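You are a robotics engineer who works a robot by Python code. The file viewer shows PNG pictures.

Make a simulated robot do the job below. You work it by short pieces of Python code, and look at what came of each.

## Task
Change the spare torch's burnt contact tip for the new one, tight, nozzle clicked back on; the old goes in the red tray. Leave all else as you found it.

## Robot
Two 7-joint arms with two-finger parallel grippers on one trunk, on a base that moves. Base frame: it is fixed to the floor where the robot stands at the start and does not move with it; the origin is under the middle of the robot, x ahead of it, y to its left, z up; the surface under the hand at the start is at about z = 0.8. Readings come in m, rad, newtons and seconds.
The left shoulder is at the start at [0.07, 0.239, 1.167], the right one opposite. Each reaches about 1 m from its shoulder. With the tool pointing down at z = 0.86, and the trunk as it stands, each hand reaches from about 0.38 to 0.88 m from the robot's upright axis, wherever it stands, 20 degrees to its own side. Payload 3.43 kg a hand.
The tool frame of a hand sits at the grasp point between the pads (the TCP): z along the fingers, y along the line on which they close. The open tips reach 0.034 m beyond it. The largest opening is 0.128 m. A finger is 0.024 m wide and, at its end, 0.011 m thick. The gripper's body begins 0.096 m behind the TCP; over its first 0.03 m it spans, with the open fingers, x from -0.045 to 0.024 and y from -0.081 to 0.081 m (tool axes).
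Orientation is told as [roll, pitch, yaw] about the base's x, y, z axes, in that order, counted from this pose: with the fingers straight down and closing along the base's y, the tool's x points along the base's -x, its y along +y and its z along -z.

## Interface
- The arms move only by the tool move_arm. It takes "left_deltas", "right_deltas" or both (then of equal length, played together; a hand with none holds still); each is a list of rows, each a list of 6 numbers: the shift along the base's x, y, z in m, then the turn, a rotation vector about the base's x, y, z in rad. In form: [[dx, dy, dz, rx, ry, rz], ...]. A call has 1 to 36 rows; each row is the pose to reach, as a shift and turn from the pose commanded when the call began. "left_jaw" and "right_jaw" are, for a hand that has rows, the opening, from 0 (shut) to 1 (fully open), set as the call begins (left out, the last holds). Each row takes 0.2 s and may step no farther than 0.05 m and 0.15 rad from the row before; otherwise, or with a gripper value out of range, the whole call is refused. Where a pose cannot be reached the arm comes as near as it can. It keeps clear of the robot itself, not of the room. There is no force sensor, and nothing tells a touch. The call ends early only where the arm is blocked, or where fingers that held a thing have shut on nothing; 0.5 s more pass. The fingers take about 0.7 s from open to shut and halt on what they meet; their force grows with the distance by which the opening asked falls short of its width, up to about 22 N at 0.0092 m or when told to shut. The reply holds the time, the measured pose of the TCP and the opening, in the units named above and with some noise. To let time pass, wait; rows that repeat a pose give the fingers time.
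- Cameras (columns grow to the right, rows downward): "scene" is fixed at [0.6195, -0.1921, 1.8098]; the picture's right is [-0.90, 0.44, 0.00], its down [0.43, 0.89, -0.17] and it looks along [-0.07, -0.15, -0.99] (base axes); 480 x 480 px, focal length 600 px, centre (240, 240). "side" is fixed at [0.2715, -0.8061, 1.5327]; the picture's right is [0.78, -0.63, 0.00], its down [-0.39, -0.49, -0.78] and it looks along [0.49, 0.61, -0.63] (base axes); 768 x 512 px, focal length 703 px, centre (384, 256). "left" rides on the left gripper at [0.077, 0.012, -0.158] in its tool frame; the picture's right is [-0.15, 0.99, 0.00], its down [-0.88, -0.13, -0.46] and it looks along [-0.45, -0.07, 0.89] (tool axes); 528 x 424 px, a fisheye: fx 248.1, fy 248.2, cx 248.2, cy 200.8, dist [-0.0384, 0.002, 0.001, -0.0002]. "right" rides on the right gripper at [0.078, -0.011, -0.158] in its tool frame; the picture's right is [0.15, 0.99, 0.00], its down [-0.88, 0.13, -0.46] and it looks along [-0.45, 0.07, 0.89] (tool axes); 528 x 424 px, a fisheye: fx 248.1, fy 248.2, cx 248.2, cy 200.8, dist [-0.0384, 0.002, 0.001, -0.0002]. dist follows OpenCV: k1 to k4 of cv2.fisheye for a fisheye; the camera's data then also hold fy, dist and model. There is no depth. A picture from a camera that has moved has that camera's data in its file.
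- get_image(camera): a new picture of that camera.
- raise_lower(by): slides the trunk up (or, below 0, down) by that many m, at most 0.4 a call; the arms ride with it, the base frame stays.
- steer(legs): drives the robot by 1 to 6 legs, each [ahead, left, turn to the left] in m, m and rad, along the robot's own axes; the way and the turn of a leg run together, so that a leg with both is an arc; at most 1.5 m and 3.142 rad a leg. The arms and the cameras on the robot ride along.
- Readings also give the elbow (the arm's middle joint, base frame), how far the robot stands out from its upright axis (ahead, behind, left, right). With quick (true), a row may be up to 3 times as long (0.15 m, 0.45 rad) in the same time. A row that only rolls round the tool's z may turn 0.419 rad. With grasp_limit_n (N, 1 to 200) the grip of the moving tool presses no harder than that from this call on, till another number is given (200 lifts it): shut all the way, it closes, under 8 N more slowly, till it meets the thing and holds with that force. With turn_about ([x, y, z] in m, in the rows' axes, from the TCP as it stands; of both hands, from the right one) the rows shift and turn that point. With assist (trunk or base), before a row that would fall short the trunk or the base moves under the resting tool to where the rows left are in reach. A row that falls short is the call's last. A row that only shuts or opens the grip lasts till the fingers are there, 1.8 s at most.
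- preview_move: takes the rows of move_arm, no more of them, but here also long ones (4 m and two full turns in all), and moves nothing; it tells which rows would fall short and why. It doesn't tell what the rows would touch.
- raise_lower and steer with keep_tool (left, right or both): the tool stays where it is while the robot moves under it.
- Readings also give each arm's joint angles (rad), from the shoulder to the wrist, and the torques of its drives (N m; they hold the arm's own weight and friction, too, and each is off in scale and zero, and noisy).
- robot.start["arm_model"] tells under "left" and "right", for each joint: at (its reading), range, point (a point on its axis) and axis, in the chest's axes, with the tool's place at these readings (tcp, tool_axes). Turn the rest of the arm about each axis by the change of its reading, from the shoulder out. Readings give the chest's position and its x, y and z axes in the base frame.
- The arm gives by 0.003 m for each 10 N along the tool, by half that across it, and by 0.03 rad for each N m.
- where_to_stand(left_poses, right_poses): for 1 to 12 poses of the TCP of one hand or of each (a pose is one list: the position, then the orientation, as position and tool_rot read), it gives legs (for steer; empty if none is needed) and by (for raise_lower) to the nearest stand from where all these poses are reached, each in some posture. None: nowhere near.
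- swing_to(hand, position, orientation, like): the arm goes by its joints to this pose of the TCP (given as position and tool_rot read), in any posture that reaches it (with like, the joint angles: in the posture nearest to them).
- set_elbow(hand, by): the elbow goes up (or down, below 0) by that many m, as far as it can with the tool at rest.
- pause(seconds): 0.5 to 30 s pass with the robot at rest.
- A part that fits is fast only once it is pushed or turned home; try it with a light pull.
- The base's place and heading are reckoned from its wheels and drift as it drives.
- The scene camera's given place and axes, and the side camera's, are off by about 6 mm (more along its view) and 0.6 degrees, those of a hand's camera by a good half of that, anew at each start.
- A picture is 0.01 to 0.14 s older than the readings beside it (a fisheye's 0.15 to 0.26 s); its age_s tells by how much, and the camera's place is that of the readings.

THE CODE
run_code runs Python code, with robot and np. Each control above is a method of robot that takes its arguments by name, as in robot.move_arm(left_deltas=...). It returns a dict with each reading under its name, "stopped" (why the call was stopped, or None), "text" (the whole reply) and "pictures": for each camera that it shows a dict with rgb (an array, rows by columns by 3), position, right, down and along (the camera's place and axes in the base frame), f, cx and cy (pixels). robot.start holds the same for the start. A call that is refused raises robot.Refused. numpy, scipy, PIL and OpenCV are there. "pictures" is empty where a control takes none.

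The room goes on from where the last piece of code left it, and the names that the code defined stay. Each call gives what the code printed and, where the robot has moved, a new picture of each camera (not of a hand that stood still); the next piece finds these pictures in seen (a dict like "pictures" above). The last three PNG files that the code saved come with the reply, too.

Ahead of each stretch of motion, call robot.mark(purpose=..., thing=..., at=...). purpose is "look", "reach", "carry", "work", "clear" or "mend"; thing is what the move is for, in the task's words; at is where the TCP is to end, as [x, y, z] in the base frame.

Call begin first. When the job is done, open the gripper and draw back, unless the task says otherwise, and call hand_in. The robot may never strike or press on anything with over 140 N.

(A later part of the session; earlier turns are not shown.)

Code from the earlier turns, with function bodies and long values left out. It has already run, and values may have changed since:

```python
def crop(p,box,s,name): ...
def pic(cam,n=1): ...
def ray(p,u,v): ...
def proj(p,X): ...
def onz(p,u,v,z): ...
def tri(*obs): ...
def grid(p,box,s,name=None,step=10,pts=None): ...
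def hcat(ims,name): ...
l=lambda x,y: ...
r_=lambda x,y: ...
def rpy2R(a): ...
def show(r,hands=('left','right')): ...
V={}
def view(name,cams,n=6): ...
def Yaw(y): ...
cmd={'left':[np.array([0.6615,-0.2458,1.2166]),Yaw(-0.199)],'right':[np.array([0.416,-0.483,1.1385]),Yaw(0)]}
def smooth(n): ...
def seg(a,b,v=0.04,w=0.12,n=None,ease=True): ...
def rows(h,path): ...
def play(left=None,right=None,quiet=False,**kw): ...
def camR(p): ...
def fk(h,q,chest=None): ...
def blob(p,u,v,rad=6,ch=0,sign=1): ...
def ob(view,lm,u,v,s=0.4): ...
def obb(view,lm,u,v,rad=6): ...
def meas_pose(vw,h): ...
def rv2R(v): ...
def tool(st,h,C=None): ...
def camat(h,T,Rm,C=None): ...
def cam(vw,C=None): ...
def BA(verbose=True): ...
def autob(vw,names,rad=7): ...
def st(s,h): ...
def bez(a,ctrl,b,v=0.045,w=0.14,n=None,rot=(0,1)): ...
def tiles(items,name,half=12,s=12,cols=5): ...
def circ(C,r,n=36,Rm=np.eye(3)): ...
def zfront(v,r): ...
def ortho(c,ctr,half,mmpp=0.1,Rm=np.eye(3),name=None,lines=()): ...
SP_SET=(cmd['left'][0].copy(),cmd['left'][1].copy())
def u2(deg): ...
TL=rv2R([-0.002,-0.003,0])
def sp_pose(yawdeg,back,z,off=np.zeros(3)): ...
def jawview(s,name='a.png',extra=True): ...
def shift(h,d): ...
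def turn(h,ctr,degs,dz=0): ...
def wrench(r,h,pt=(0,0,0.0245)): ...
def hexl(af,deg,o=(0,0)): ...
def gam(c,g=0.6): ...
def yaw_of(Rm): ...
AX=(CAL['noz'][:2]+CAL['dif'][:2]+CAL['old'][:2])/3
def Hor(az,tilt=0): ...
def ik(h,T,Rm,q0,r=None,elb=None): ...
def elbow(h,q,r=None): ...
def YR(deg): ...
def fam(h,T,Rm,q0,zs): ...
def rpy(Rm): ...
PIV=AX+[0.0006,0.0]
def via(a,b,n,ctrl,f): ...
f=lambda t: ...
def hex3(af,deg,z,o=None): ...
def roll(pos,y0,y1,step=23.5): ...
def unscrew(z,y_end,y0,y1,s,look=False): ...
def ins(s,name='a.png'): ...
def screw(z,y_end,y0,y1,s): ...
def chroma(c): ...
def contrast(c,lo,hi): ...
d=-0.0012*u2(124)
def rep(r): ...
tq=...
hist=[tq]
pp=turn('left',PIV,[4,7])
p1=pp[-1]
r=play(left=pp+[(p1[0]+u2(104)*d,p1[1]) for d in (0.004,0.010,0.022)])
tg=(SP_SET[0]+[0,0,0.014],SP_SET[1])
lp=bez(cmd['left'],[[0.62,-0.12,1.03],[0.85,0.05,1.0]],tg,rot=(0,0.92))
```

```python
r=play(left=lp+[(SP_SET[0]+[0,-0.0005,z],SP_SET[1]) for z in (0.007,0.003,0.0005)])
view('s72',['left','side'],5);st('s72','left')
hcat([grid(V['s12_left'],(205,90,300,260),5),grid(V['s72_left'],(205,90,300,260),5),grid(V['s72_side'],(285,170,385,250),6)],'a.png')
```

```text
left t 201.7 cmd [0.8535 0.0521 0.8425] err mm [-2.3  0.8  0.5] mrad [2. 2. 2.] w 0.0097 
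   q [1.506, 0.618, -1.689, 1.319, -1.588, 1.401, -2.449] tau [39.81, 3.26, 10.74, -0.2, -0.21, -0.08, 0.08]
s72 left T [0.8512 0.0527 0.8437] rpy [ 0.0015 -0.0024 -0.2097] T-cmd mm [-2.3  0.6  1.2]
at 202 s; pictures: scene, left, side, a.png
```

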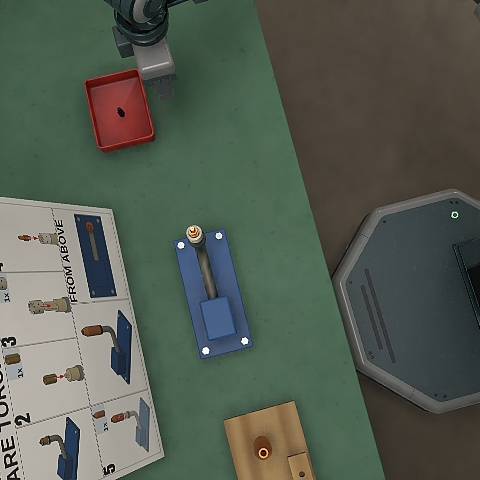

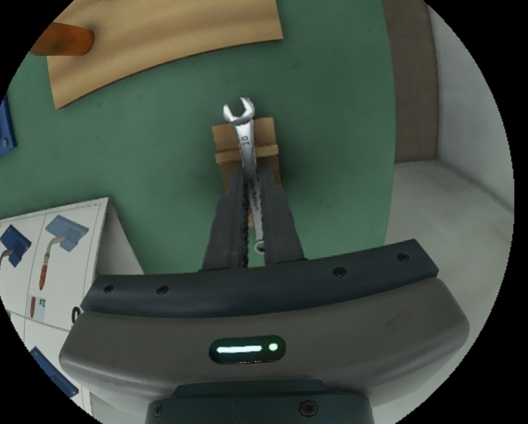

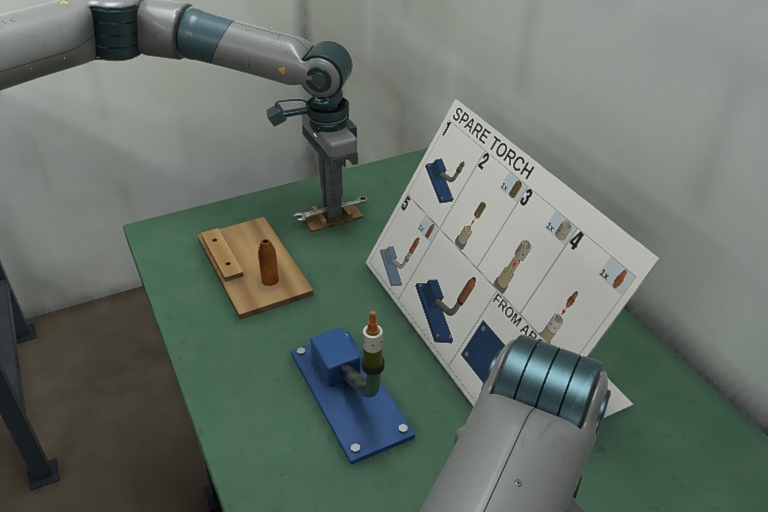

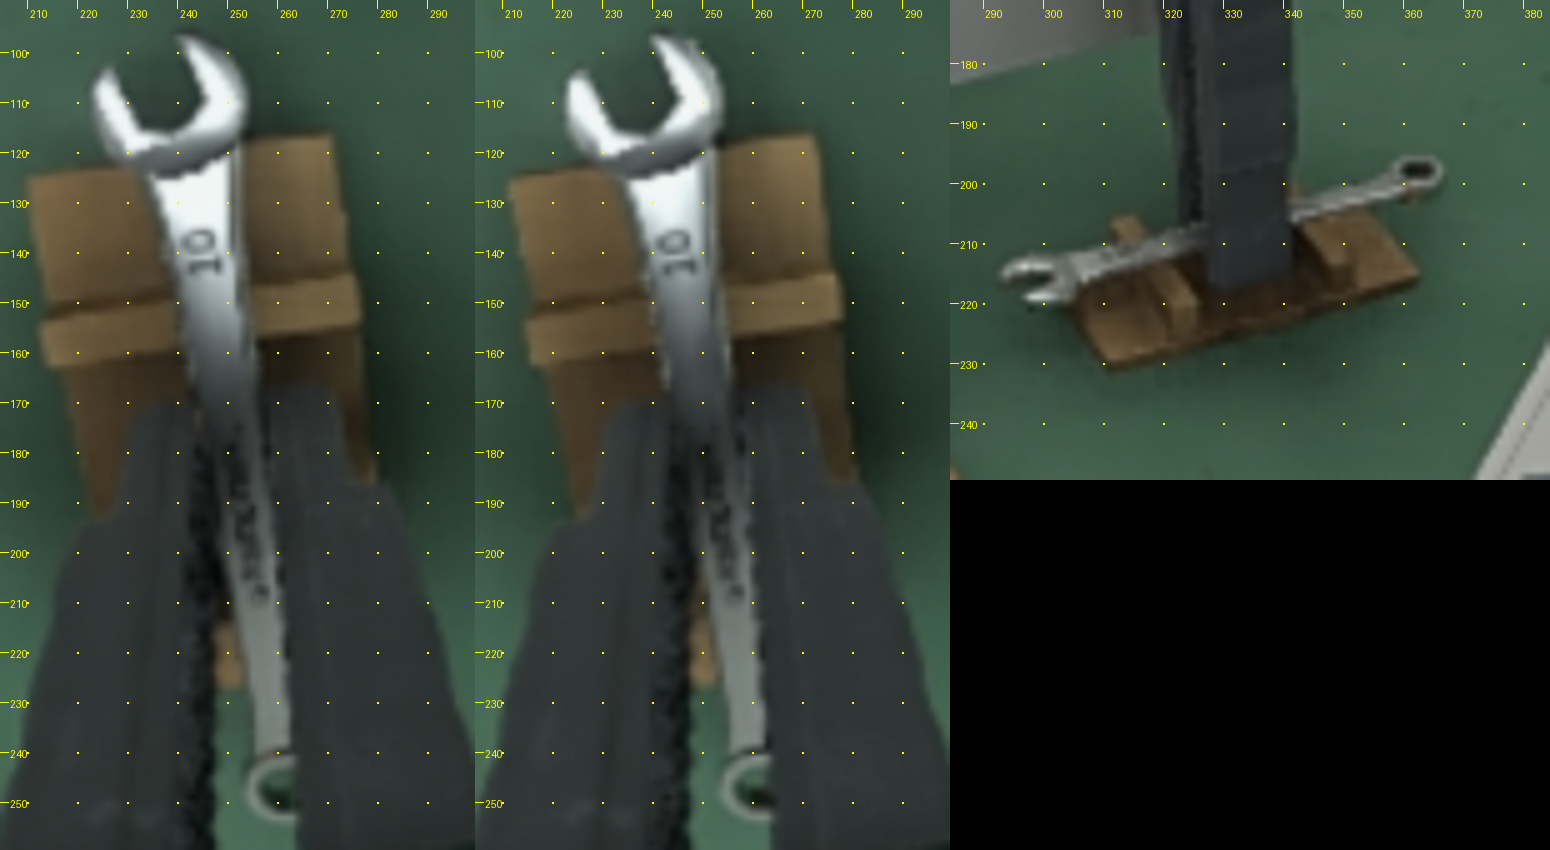

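```python
view('s72',['scene'],4)
NZ=tri((cam('s72_scene'),*blob(V['s72_scene'],263.5,452.5,3,sign=-1)),(cam('s72_side'),*blob(V['s72_side'],265,242,3,sign=-1)));print(NZ)
robot.mark(purpose='clear',thing='spanner',at=[0.853,0.052,0.88])
r=play(left=[shift('left',[0.0005,0,-0.0005])],left_jaw=0.4)
NP=np.array([0.668,-0.04])
robot.mark(purpose='reach',thing='nozzle',at=[0.666,-0.039,0.861])
a=shift('left',[0,0,0.028])
p=[a]+bez(a,[a[0]+[0,0,0.07],[*NP,1.0]],(np.r_[NP,0.925],TL@Yaw(0.1)))+[(np.r_[NP,z],TL@Yaw(0.1)) for z in (0.903,0.88,0.865,0.860)]
r=play(left=p)
view('s73',['left','side'],6);st('s73','left')
hcat([grid(V['s9_left'],(215,140,295,240),6),grid(V['s73_left'],(215,140,295,240),6),grid(V['s73_side'],(225,180,385,300),4)],'a.png')
```

```text
(array([ 0.6666, -0.0388,  0.8886]), [0.0, 0.0])
left t 202.4 cmd [0.854  0.0521 0.842 ] err mm [-2.4  0.8  0.5] mrad [3. 2. 2.] w 0.0514 
   q [1.504, 0.616, -1.689, 1.316, -1.59, 1.401, -2.45] tau [40.34, 3.31, 9.7, -0.73, -0.02, -0.03, -0.02]
left t 205.7 cmd [ 0.668 -0.04   0.86 ] err mm [-1.8 -1.5  4.1] mrad [-1. -0. -2.] w 0.0514 
   q [1.548, 0.611, -1.723, 1.944, -1.655, 1.419, -1.506] tau [33.99, 3.24, 10.82, 0.78, -0.04, -0.13, 0.05]
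s73 left T [ 0.6657 -0.042   0.8645] rpy [-0.0035 -0.0017  0.0986] T-cmd mm [-2.3 -2.   4.5]
at 206 s; pictures: scene, left, side, a.png
```

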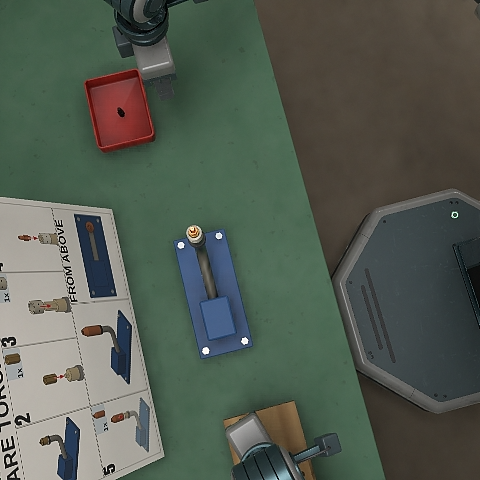

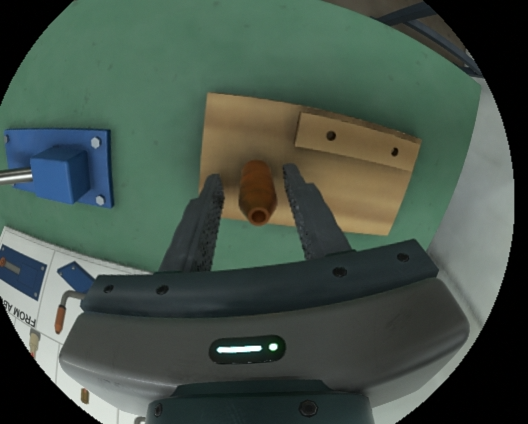

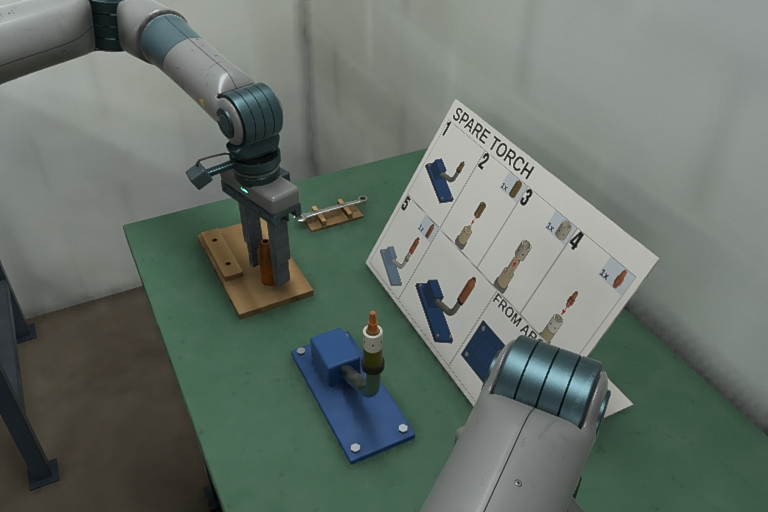

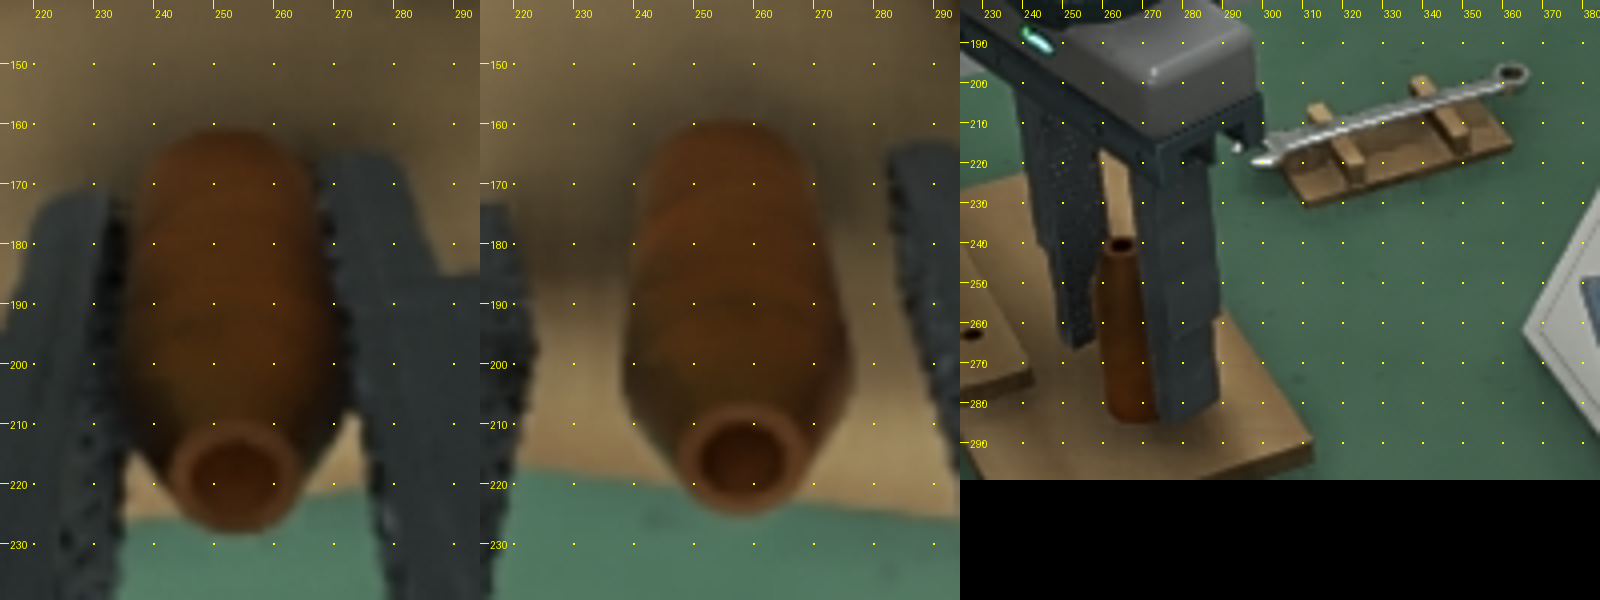

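```python
r=play(left=[(cmd['left'][0]+[0.0,0.002,-0.0005],rv2R([0.001,0,0])@cmd['left'][1])]*2,left_jaw=0.28)
e=NZ[0][:2]-np.array(r['left_position'][:2]);print(e)
r=play(left=[shift('left',[*(0.6*e),0])],left_jaw=0)
view('s74',['left','side'],5);st('s74','left')
hcat([grid(V['s9_left'],(215,140,295,240),6),grid(V['s74_left'],(215,140,295,240),6),grid(V['s74_side'],(235,220,305,300),7)],'a.png')
```

```text
left t 206.4 cmd [ 0.668  -0.038   0.8595] err mm [-2.6  0.6  2.1] mrad [-2.  2. -2.] w 0.0354 
   q [1.545, 0.618, -1.724, 1.948, -1.658, 1.417, -1.508] tau [34.8, 3.54, 11.15, -0.55, 0.07, 0.06, -0.01]
[ 0.0012 -0.0014]
left t 207.3 cmd [ 0.6687 -0.0388  0.8595] err mm [-0.4 -0.4  2.8] mrad [ 0.  2. -2.] w 0.0278 
   q [1.545, 0.616, -1.724, 1.943, -1.655, 1.419, -1.511] tau [34.78, 1.78, 10.77, -0.25, -0.03, -0.08, 0.06]
s74 left T [ 0.6671 -0.0396  0.8624] rpy [-0.0015 -0.0004  0.0978] T-cmd mm [-1.7 -0.8  2.9]
at 207 s; pictures: scene, left, side, a.png
```

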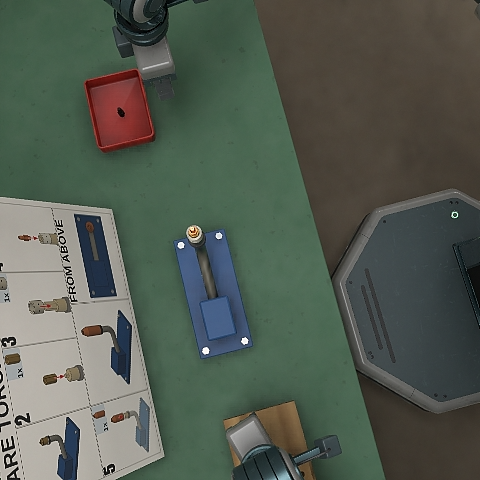

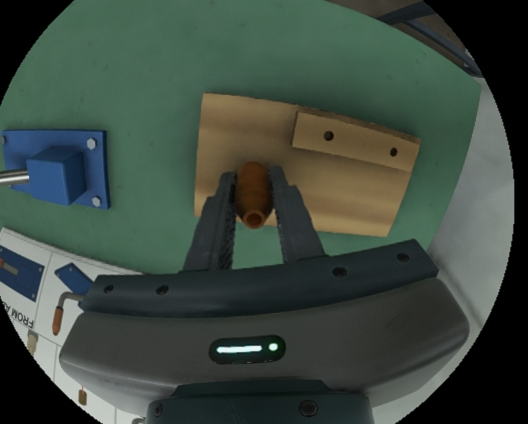

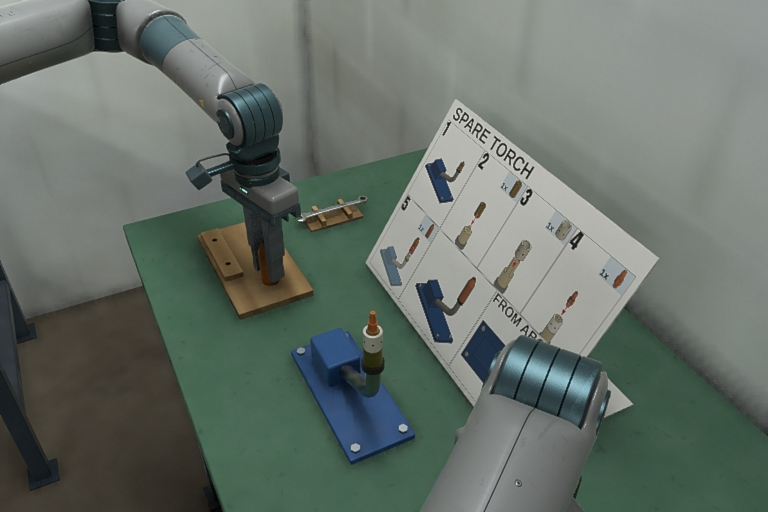

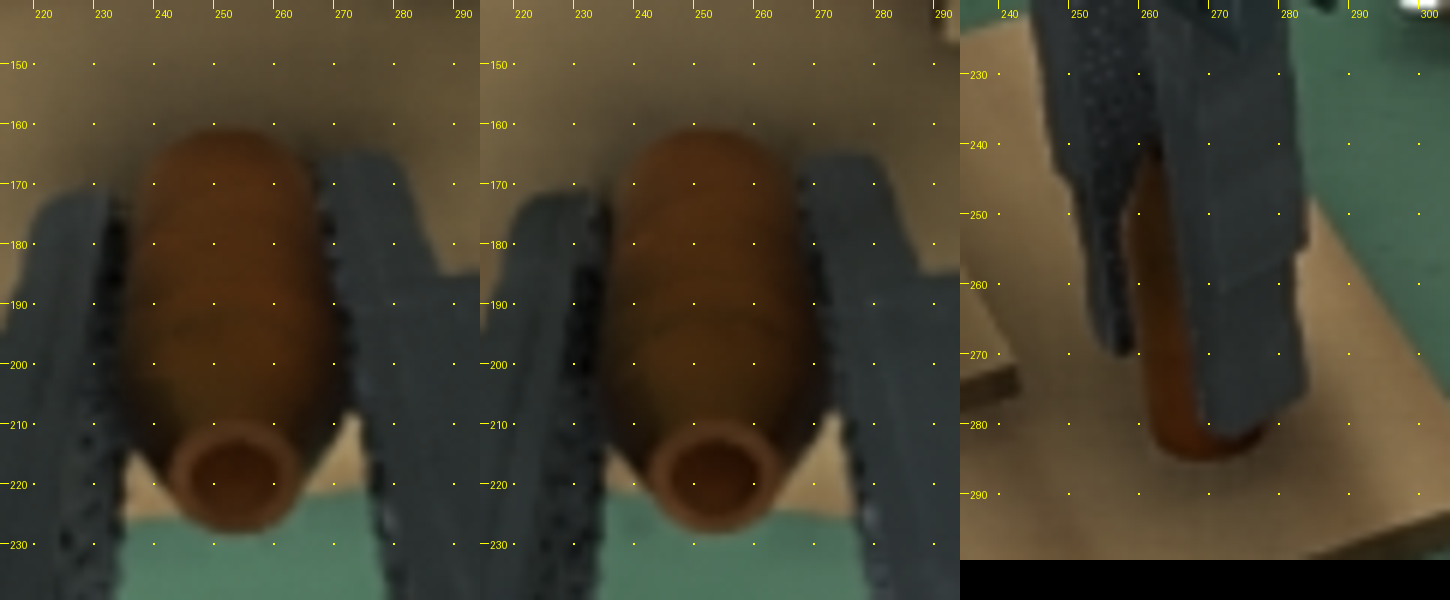

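```python
robot.mark(purpose='carry',thing='nozzle',at=[*AX,0.9855])
GN=np.array([0.6185,-0.3648]);RN=TL@Yaw(0.6)
a=shift('left',[0,0,0.012])
p=[a]+bez(a,[a[0]+[0,0,0.2],[0.63,-0.27,1.12],[*GN,1.125]],(np.r_[GN,1.072],RN))+[(np.r_[GN,z],RN) for z in (1.064,1.055,1.047,1.043)]
print([np.r_[np.linalg.norm(x[0][:2]-AX),x[0][2]-0.0505].round(3).tolist() for x in p])
print(robot.preview_move(left_deltas=rows('left',p))['text'])
r=play(left=p);print(wrench(r,'left'))
def nozv(s):
    view(s,['left','side'],6);autob(s+'_left',['b1','b2','b3']);BA(False);st(s,'left')
    T,Rm=tool(s,'left');c=cam(s+'_left');cs=cam(s+'_side')
    ring=circ([*AX,T[2]-0.0505],0.0138)
    hcat([grid(gam(c,.8),(228,135,278,195),13,pts=proj(c,np.r_[ring,circ([*AX,.9595],.011)])),grid(gam(cs,.8),(350,305,395,372),13,pts=proj(cs,np.r_[ring,circ([*AX,.9595],.011)]))],'a.png')
nozv('s75');st('s5','left');st('s6','left')
```

```text
[[0.329, 0.821], [0.329, 0.832], [0.327, 0.852], [0.321, 0.878], [0.309, 0.909], [0.289, 0.941], [0.262, 0.971], [0.228, 0.998], [0.19, 1.02], [0.15, 1.036], [0.111, 1.048], [0.073, 1.053], [0.04, 1.054], [0.014, 1.047], [0.001, 1.032], [0.001, 1.022], [0.001, 1.014], [0.001, 1.004], [0.001, 0.996], [0.001, 0.992]]
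every row is in reach
left t 211.8 cmd [ 0.6185 -0.3648  1.043 ] err mm [-2.3  1.1  0.5] mrad [3. 1. 0.] w 0.0278 
   q [1.827, -0.143, -1.607, 1.269, -1.311, 1.574, -0.934] tau [37.82, 6.46, 10.16, -2.36, 0.0, -0.13, 0.1]
(array([-0.0871, -0.4319,  0.0462]), np.float64(0.046883584948460566))
s75 left T [ 0.6165 -0.364   1.0444] rpy [ 0.0007 -0.0005  0.6013] T-cmd mm [-2.   0.8  1.4]
s5 left T [ 0.6173 -0.3645  0.9856] rpy [-0.0028  0.0029  0.6035] T-cmd mm [-0.7  0.5  1.6]
s6 left T [ 0.6171 -0.3638  1.0134] rpy [-0.0003  0.0027  0.6037] T-cmd mm [-0.9  1.2  4.4]
at 212 s; pictures: scene, left, side, a.png
```

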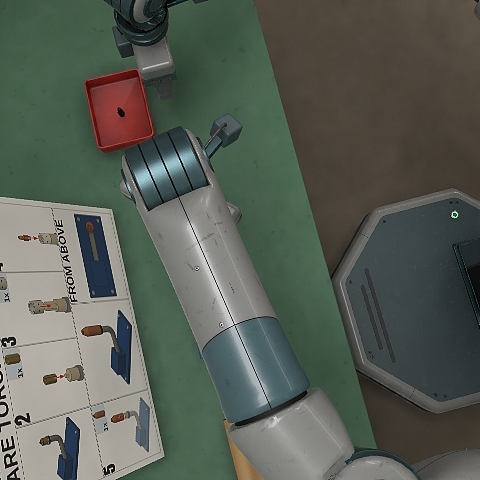

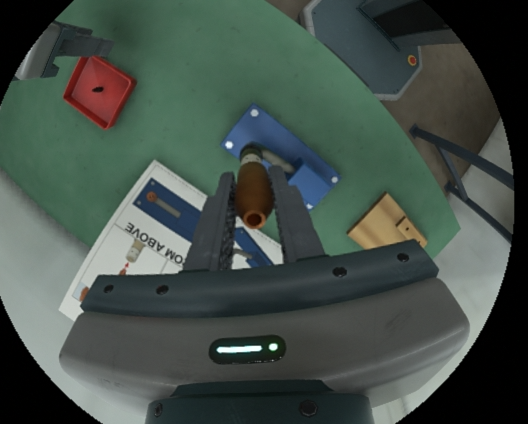

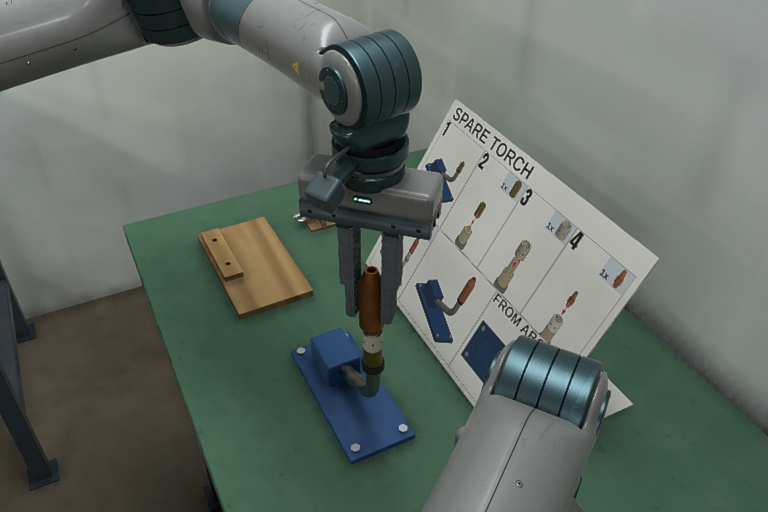

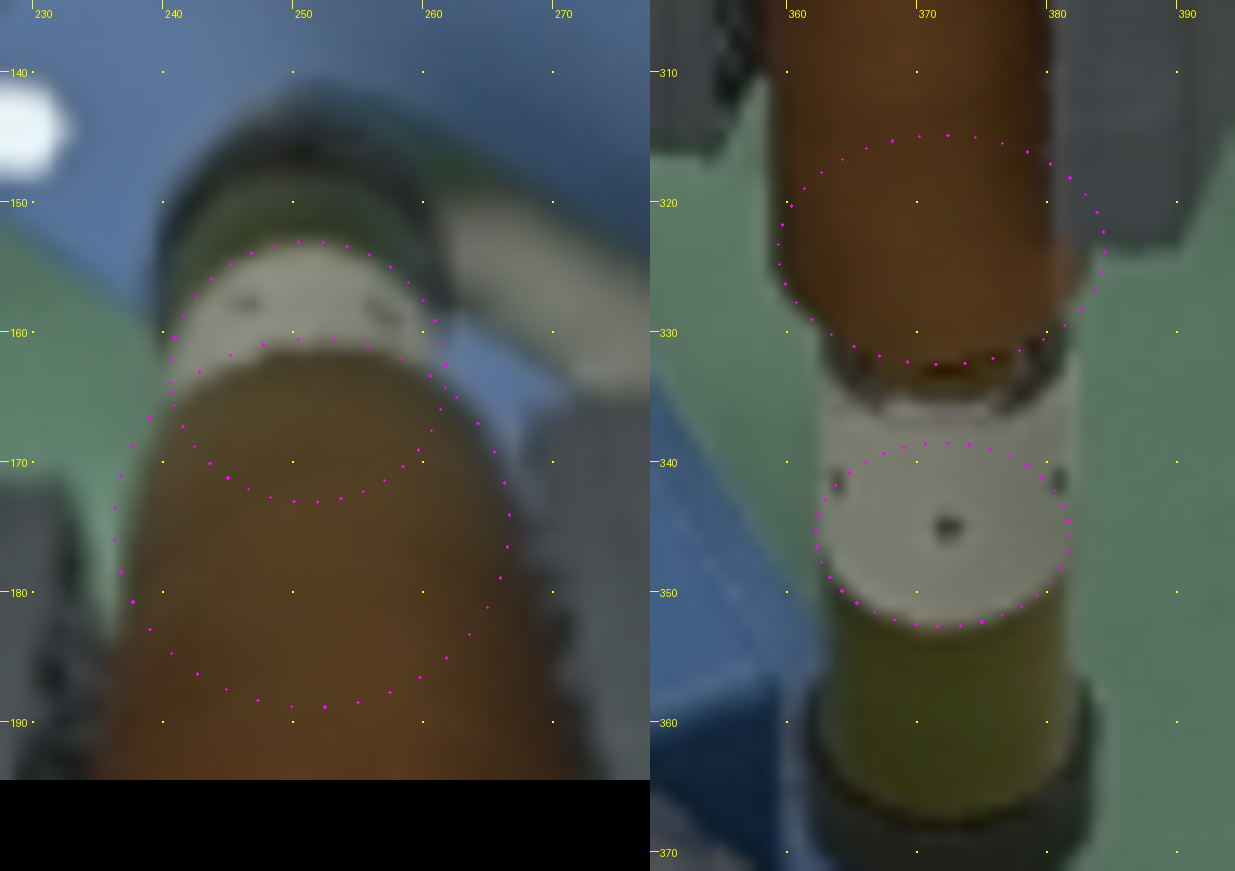

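```python
GN=GN+[0.0002,-0.0006]
r=play(left=[(np.r_[GN,z],RN) for z in (1.039,1.036,1.0345)]);print(wrench(r,'left'))
nozv('s76')
```

```text
left t 212.8 cmd [ 0.6187 -0.3654  1.0345] err mm [-1.8  0.2  0.7] mrad [3. 1. 0.] w 0.0278 
   q [1.815, -0.147, -1.614, 1.267, -1.319, 1.564, -0.935] tau [37.53, 6.56, 10.74, -2.86, -0.11, -0.18, 0.16]
(array([ 0.3303, -0.6388,  0.1062]), np.float64(0.10713790462785508))
s76 left T [ 0.6172 -0.3656  1.0353] rpy [ 0.0001 -0.0008  0.601 ] T-cmd mm [-1.5 -0.2  0.8]
at 213 s; pictures: scene, left, side, a.png
```

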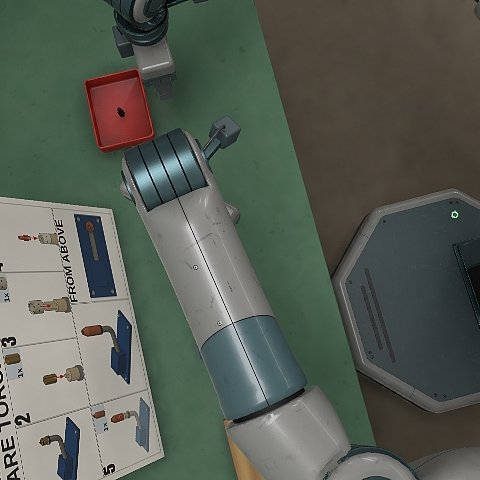

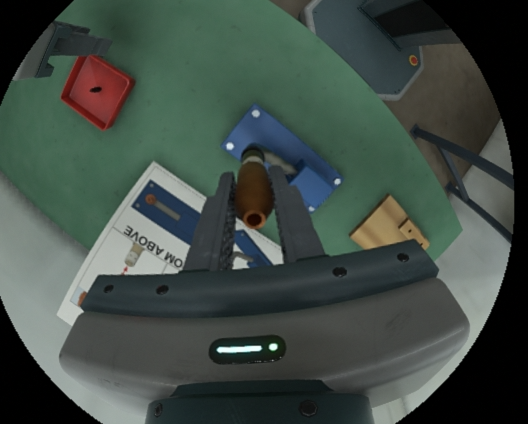

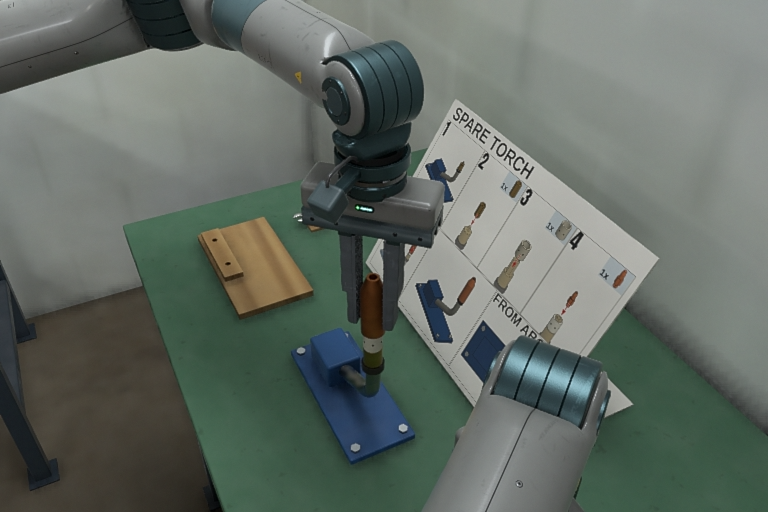

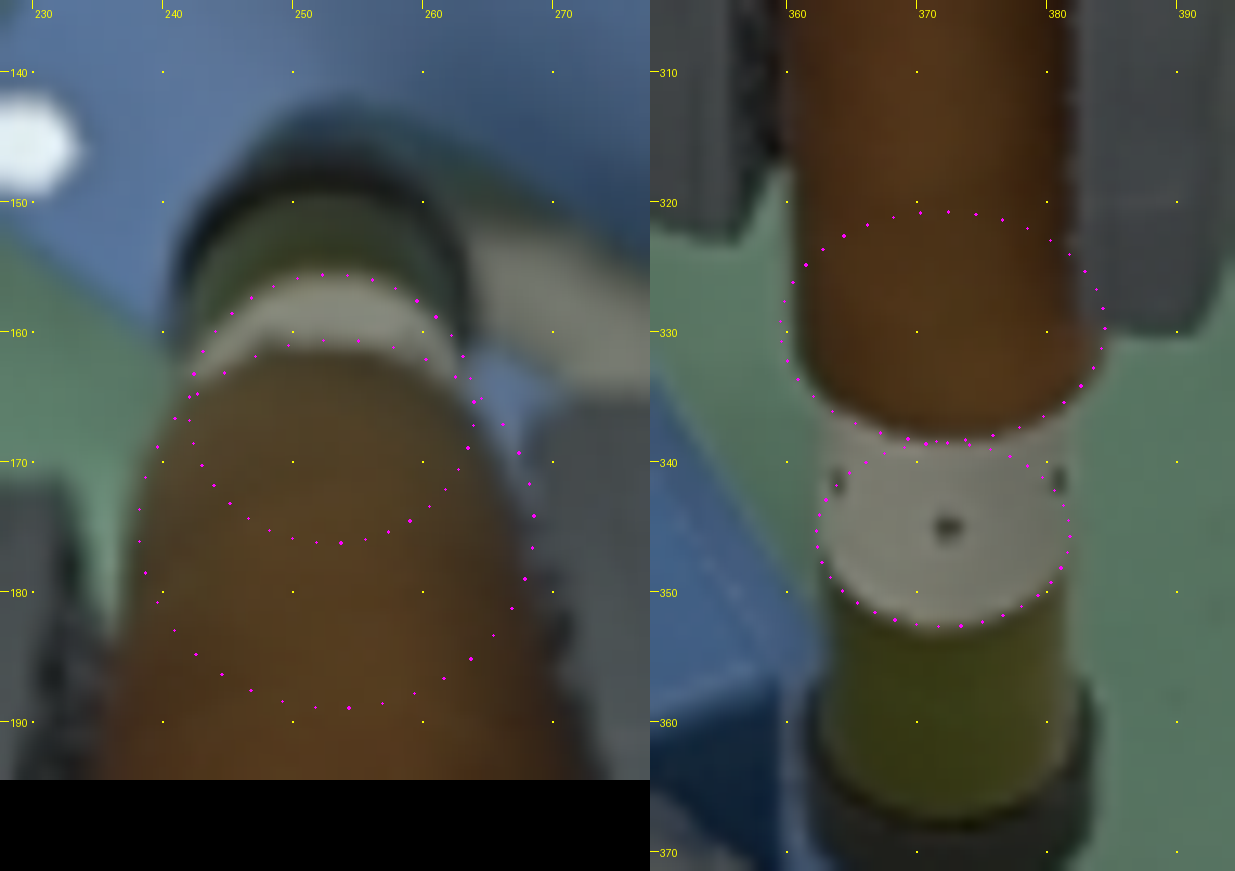

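```python
print(cmd['left'], GN)
nozv('s77')
```

```text
[array([ 0.6187, -0.3654,  1.0345]), array([[-0.8253, -0.5646,  0.003 ],
       [-0.5646,  0.8253, -0.002 ],
       [-0.0013, -0.0033, -1.    ]])] [ 0.6187 -0.3654]
s77 left T [ 0.6171 -0.3655  1.0354] rpy [ 0.0002 -0.0008  0.601 ] T-cmd mm [-1.6 -0.1  0.9]
at 213 s; pictures: a.png
```

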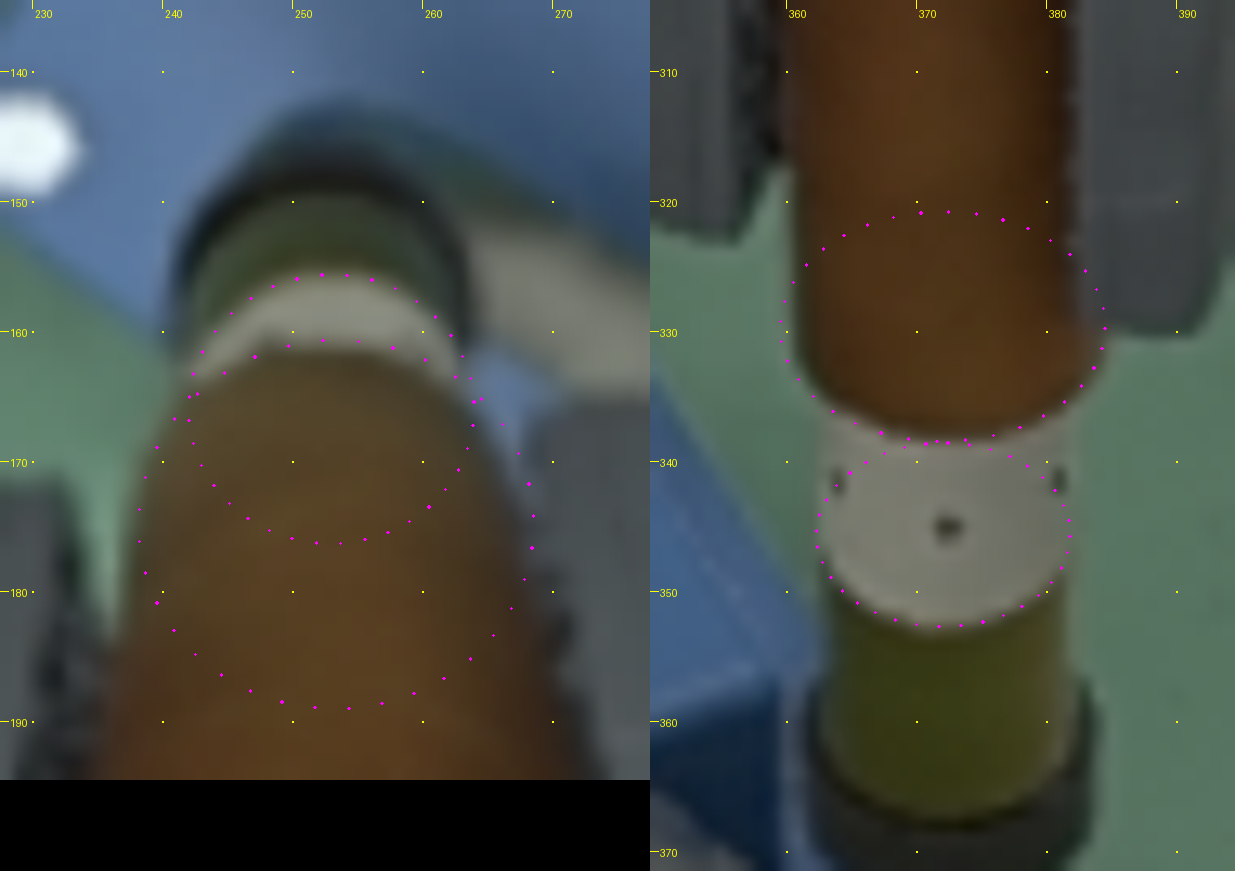

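```python
GN2=GN+np.array([0,0.0007])
robot.mark(purpose='carry',thing='nozzle',at=[float(GN2[0]),float(GN2[1]),0.985])
r=play(left=[(np.r_[GN2,z],RN) for z in (1.033,1.031,1.029,1.027)])
print(wrench(r,'left'))
```

```text
left t 213.9 cmd [ 0.6187 -0.3647  1.027 ] err mm [-0.6  0.7  0.5] mrad [3. 1. 0.] w 0.0278 
   q [1.806, -0.143, -1.621, 1.278, -1.326, 1.557, -0.93] tau [37.36, 5.66, 10.92, -2.81, -0.1, -0.21, 0.09]
(array([ 0.2846, -0.7535,  0.0362]), np.float64(0.03594418396748518))
at 214 s; pictures: scene, left, side
```

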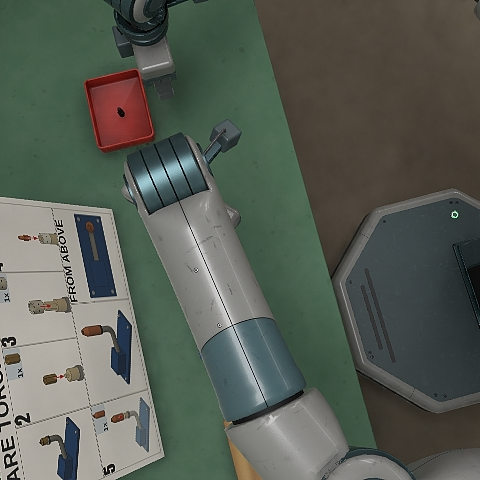

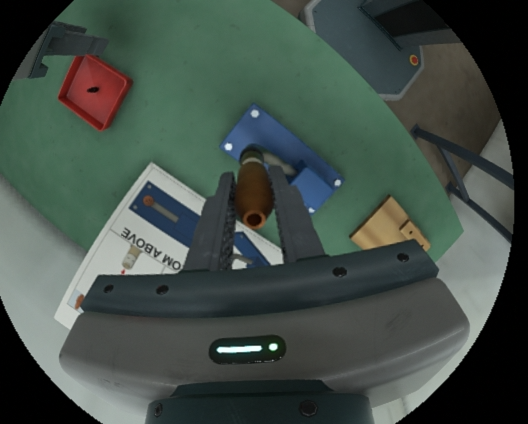

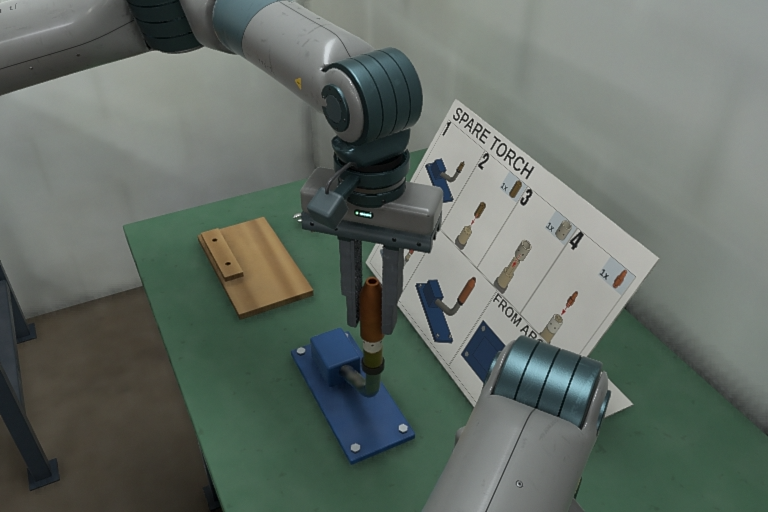

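```python
r=play(left=[(np.r_[GN2,z],RN) for z in (1.023,1.018,1.013,1.009,1.006,1.004)])
print(wrench(r,'left'))
ez=r['left_position'][2]-cmd['left'][0][2]
if ez<0.0022 and r['left_joint torques'][0]>34.5:
    r=play(left=[(np.r_[GN2,z],RN) for z in (1.000,0.995,0.990,0.987,0.984)])
    print(wrench(r,'left'))
view('s78',['left','side'],6);st('s78','left')
hcat([grid(gam(V[k],.8),(350,295,395,380),10) for k in ('s5_side','s78_side')],'a.png')
```

```text
left t 215.6 cmd [ 0.6187 -0.3647  1.004 ] err mm [-0.2  1.   1.6] mrad [-4.  6. -1.] w 0.0278 
   q [1.775, -0.138, -1.641, 1.297, -1.353, 1.525, -0.92] tau [37.66, 7.14, 9.53, -2.43, -0.27, 0.67, 0.07]
(array([1.1011, 2.5843, 0.016 ]), np.float64(0.01754939794402496))
left t 217.1 cmd [ 0.6187 -0.3647  0.984 ] err mm [-1.3 -0.9  5. ] mrad [-6.  5. -1.] w 0.0278 
   q [1.752, -0.14, -1.655, 1.302, -1.372, 1.504, -0.915] tau [29.74, 4.99, 5.66, -1.62, -0.09, 0.84, -0.03]
(array([ 0.4392,  3.2716, -0.0841]), np.float64(-0.08454940695929336))
s78 left T [ 0.6171 -0.3649  0.9894] rpy [-0.005   0.0046  0.6003] T-cmd mm [-1.6 -0.2  5.4]
at 217 s; pictures: scene, left, side, a.png
```

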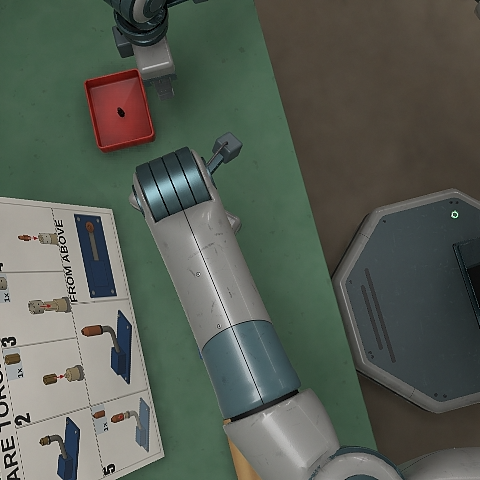

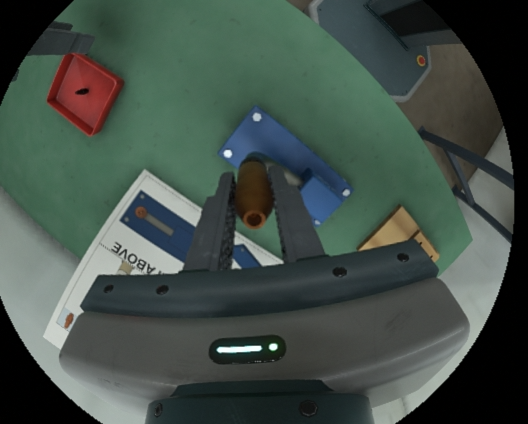

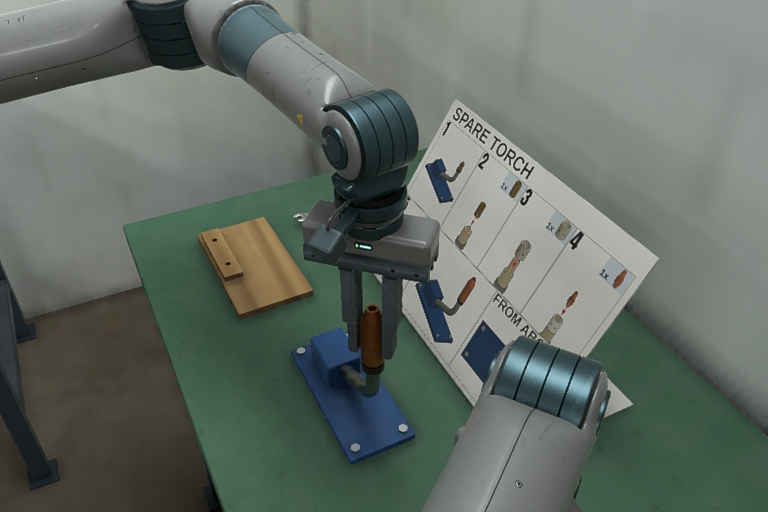

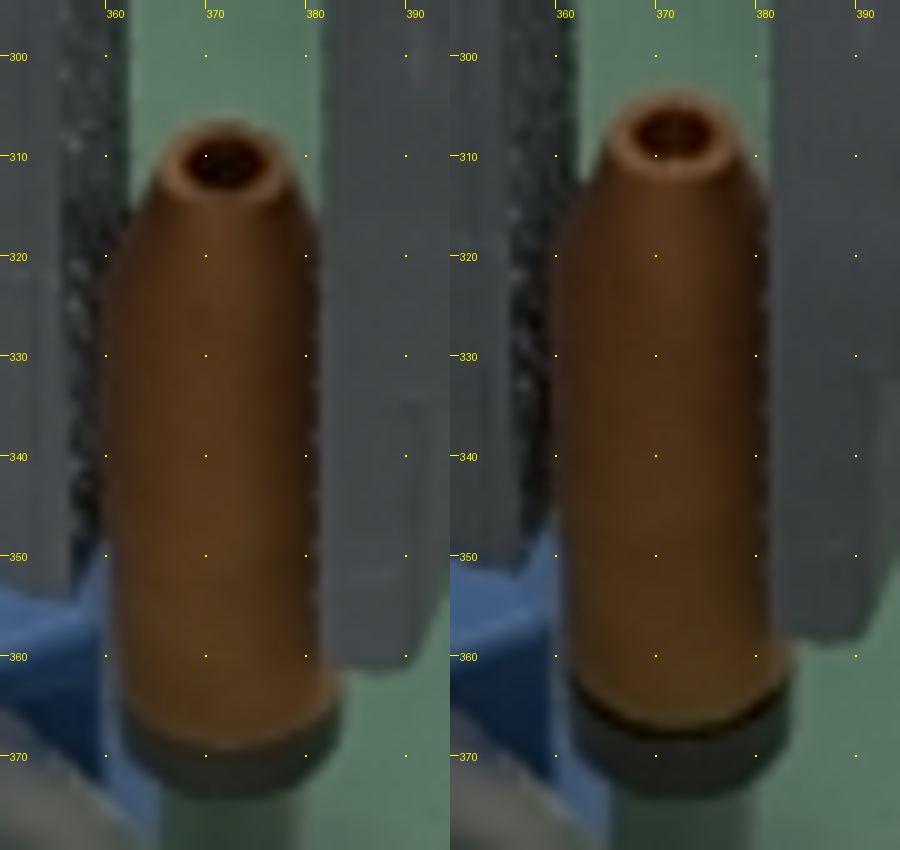

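```python
robot.mark(purpose='work',thing='nozzle',at=[float(GN2[0]),float(GN2[1]),0.985])
r=play(left=[(np.r_[GN2,z],RN) for z in (0.982,0.980,0.9785)])
print(wrench(r,'left'))
view('s79',['left','side'],6);st('s79','left')
hcat([grid(gam(V[k],.8),(350,295,395,380),10) for k in ('s5_side','s79_side')],'a.png')
```

```text
left t 217.9 cmd [ 0.6187 -0.3647  0.9785] err mm [-1.2  0.2  8.3] mrad [-7.  3.  0.] w 0.0278 
   q [1.747, -0.138, -1.658, 1.306, -1.377, 1.499, -0.915] tau [28.06, 4.31, 3.56, -0.67, -0.01, 0.99, 0.04]
(array([ 0.1864,  3.8614, -0.0141]), np.float64(-0.0150182973435051))
s79 left T [ 0.6173 -0.3651  0.9864] rpy [-0.0075  0.004   0.6013] T-cmd mm [-1.4 -0.4  7.9]
at 218 s; pictures: scene, left, side, a.png
```

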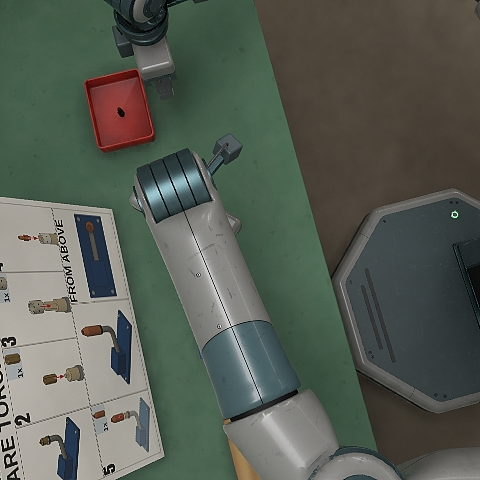

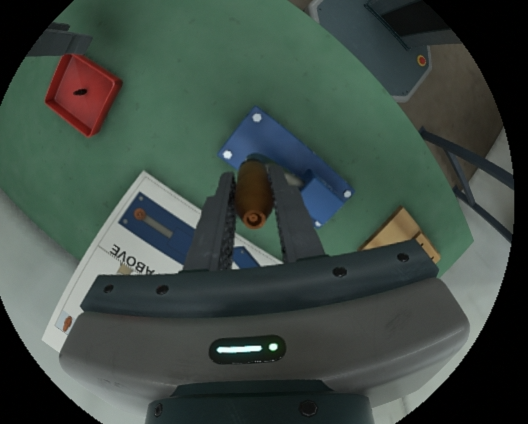

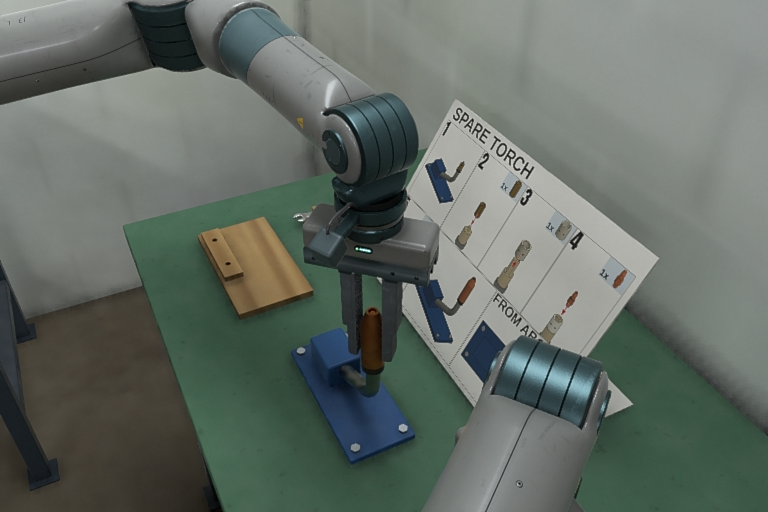

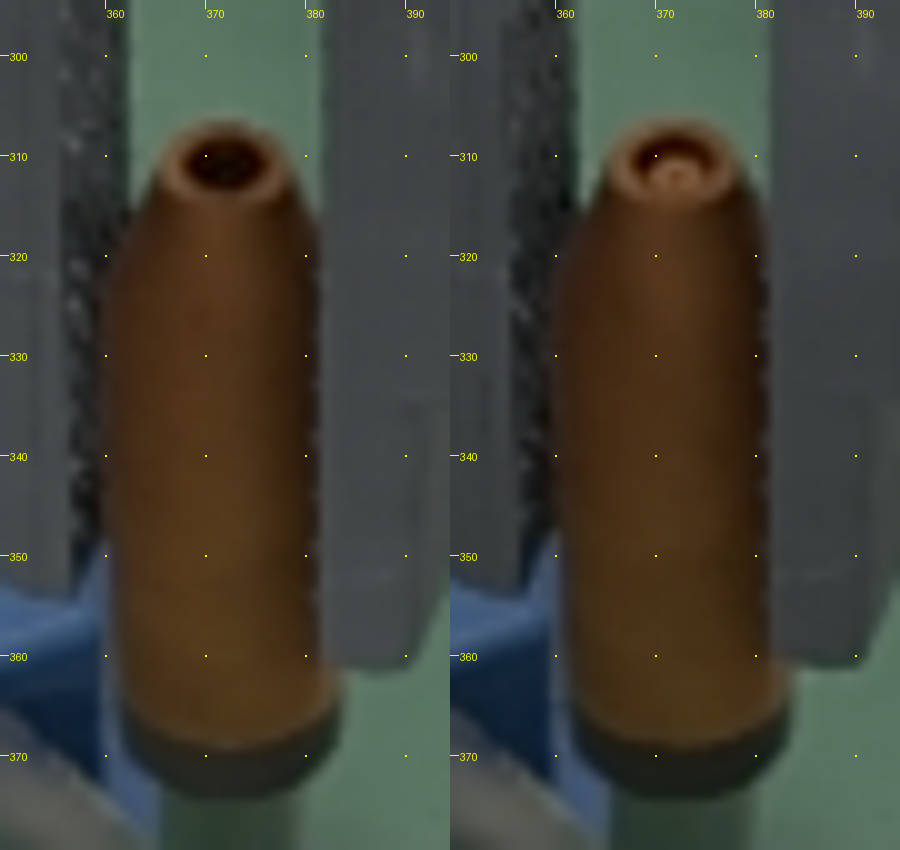

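```python
def edges(k):
    im=V[k]['rgb'].astype(float)
    b=(im[364:373,370:375,0]-im[364:373,370:375,2]).mean(1); b=(b-b[-2:].mean())/(b[:2].mean()-b[-2:].mean())
    t=(im[301:309,370:374,1]-im[301:309,370:374,0]).mean(1); t=(t-t.min())/(t[:2].mean()-t.min())
    return round(364+b.sum(),2), round(301+t[:np.argmin(t)+1].sum(),2)
print([(k,edges(k)) for k in ('s0_side','s5_side','s79_side')])
r=play(left=[(np.r_[GN2,z],RN) for z in (0.982,0.9855,0.9875)])
view('s80',['left','side'],6);st('s80','left')
print(edges('s80_side'))
hcat([grid(gam(V[k],.8),(350,295,395,380),10) for k in ('s5_side','s80_side')],'a.png')
```

```text
[('s0_side', (np.float64(369.38), np.float64(306.65))), ('s5_side', (np.float64(369.48), np.float64(306.89))), ('s79_side', (np.float64(369.44), np.float64(306.63)))]
left t 218.7 cmd [ 0.6187 -0.3647  0.9875] err mm [-1.1  0.  -0.8] mrad [-2.  2. -0.] w 0.0278 
   q [1.751, -0.138, -1.658, 1.307, -1.375, 1.503, -0.913] tau [39.55, 6.68, 10.03, -2.16, 0.12, 0.84, 0.07]
s80 left T [ 0.6174 -0.3649  0.9864] rpy [-0.0041  0.0016  0.601 ] T-cmd mm [-1.3 -0.2 -1.1]
(np.float64(369.42), np.float64(306.78))
at 219 s; pictures: scene, side, a.png
```

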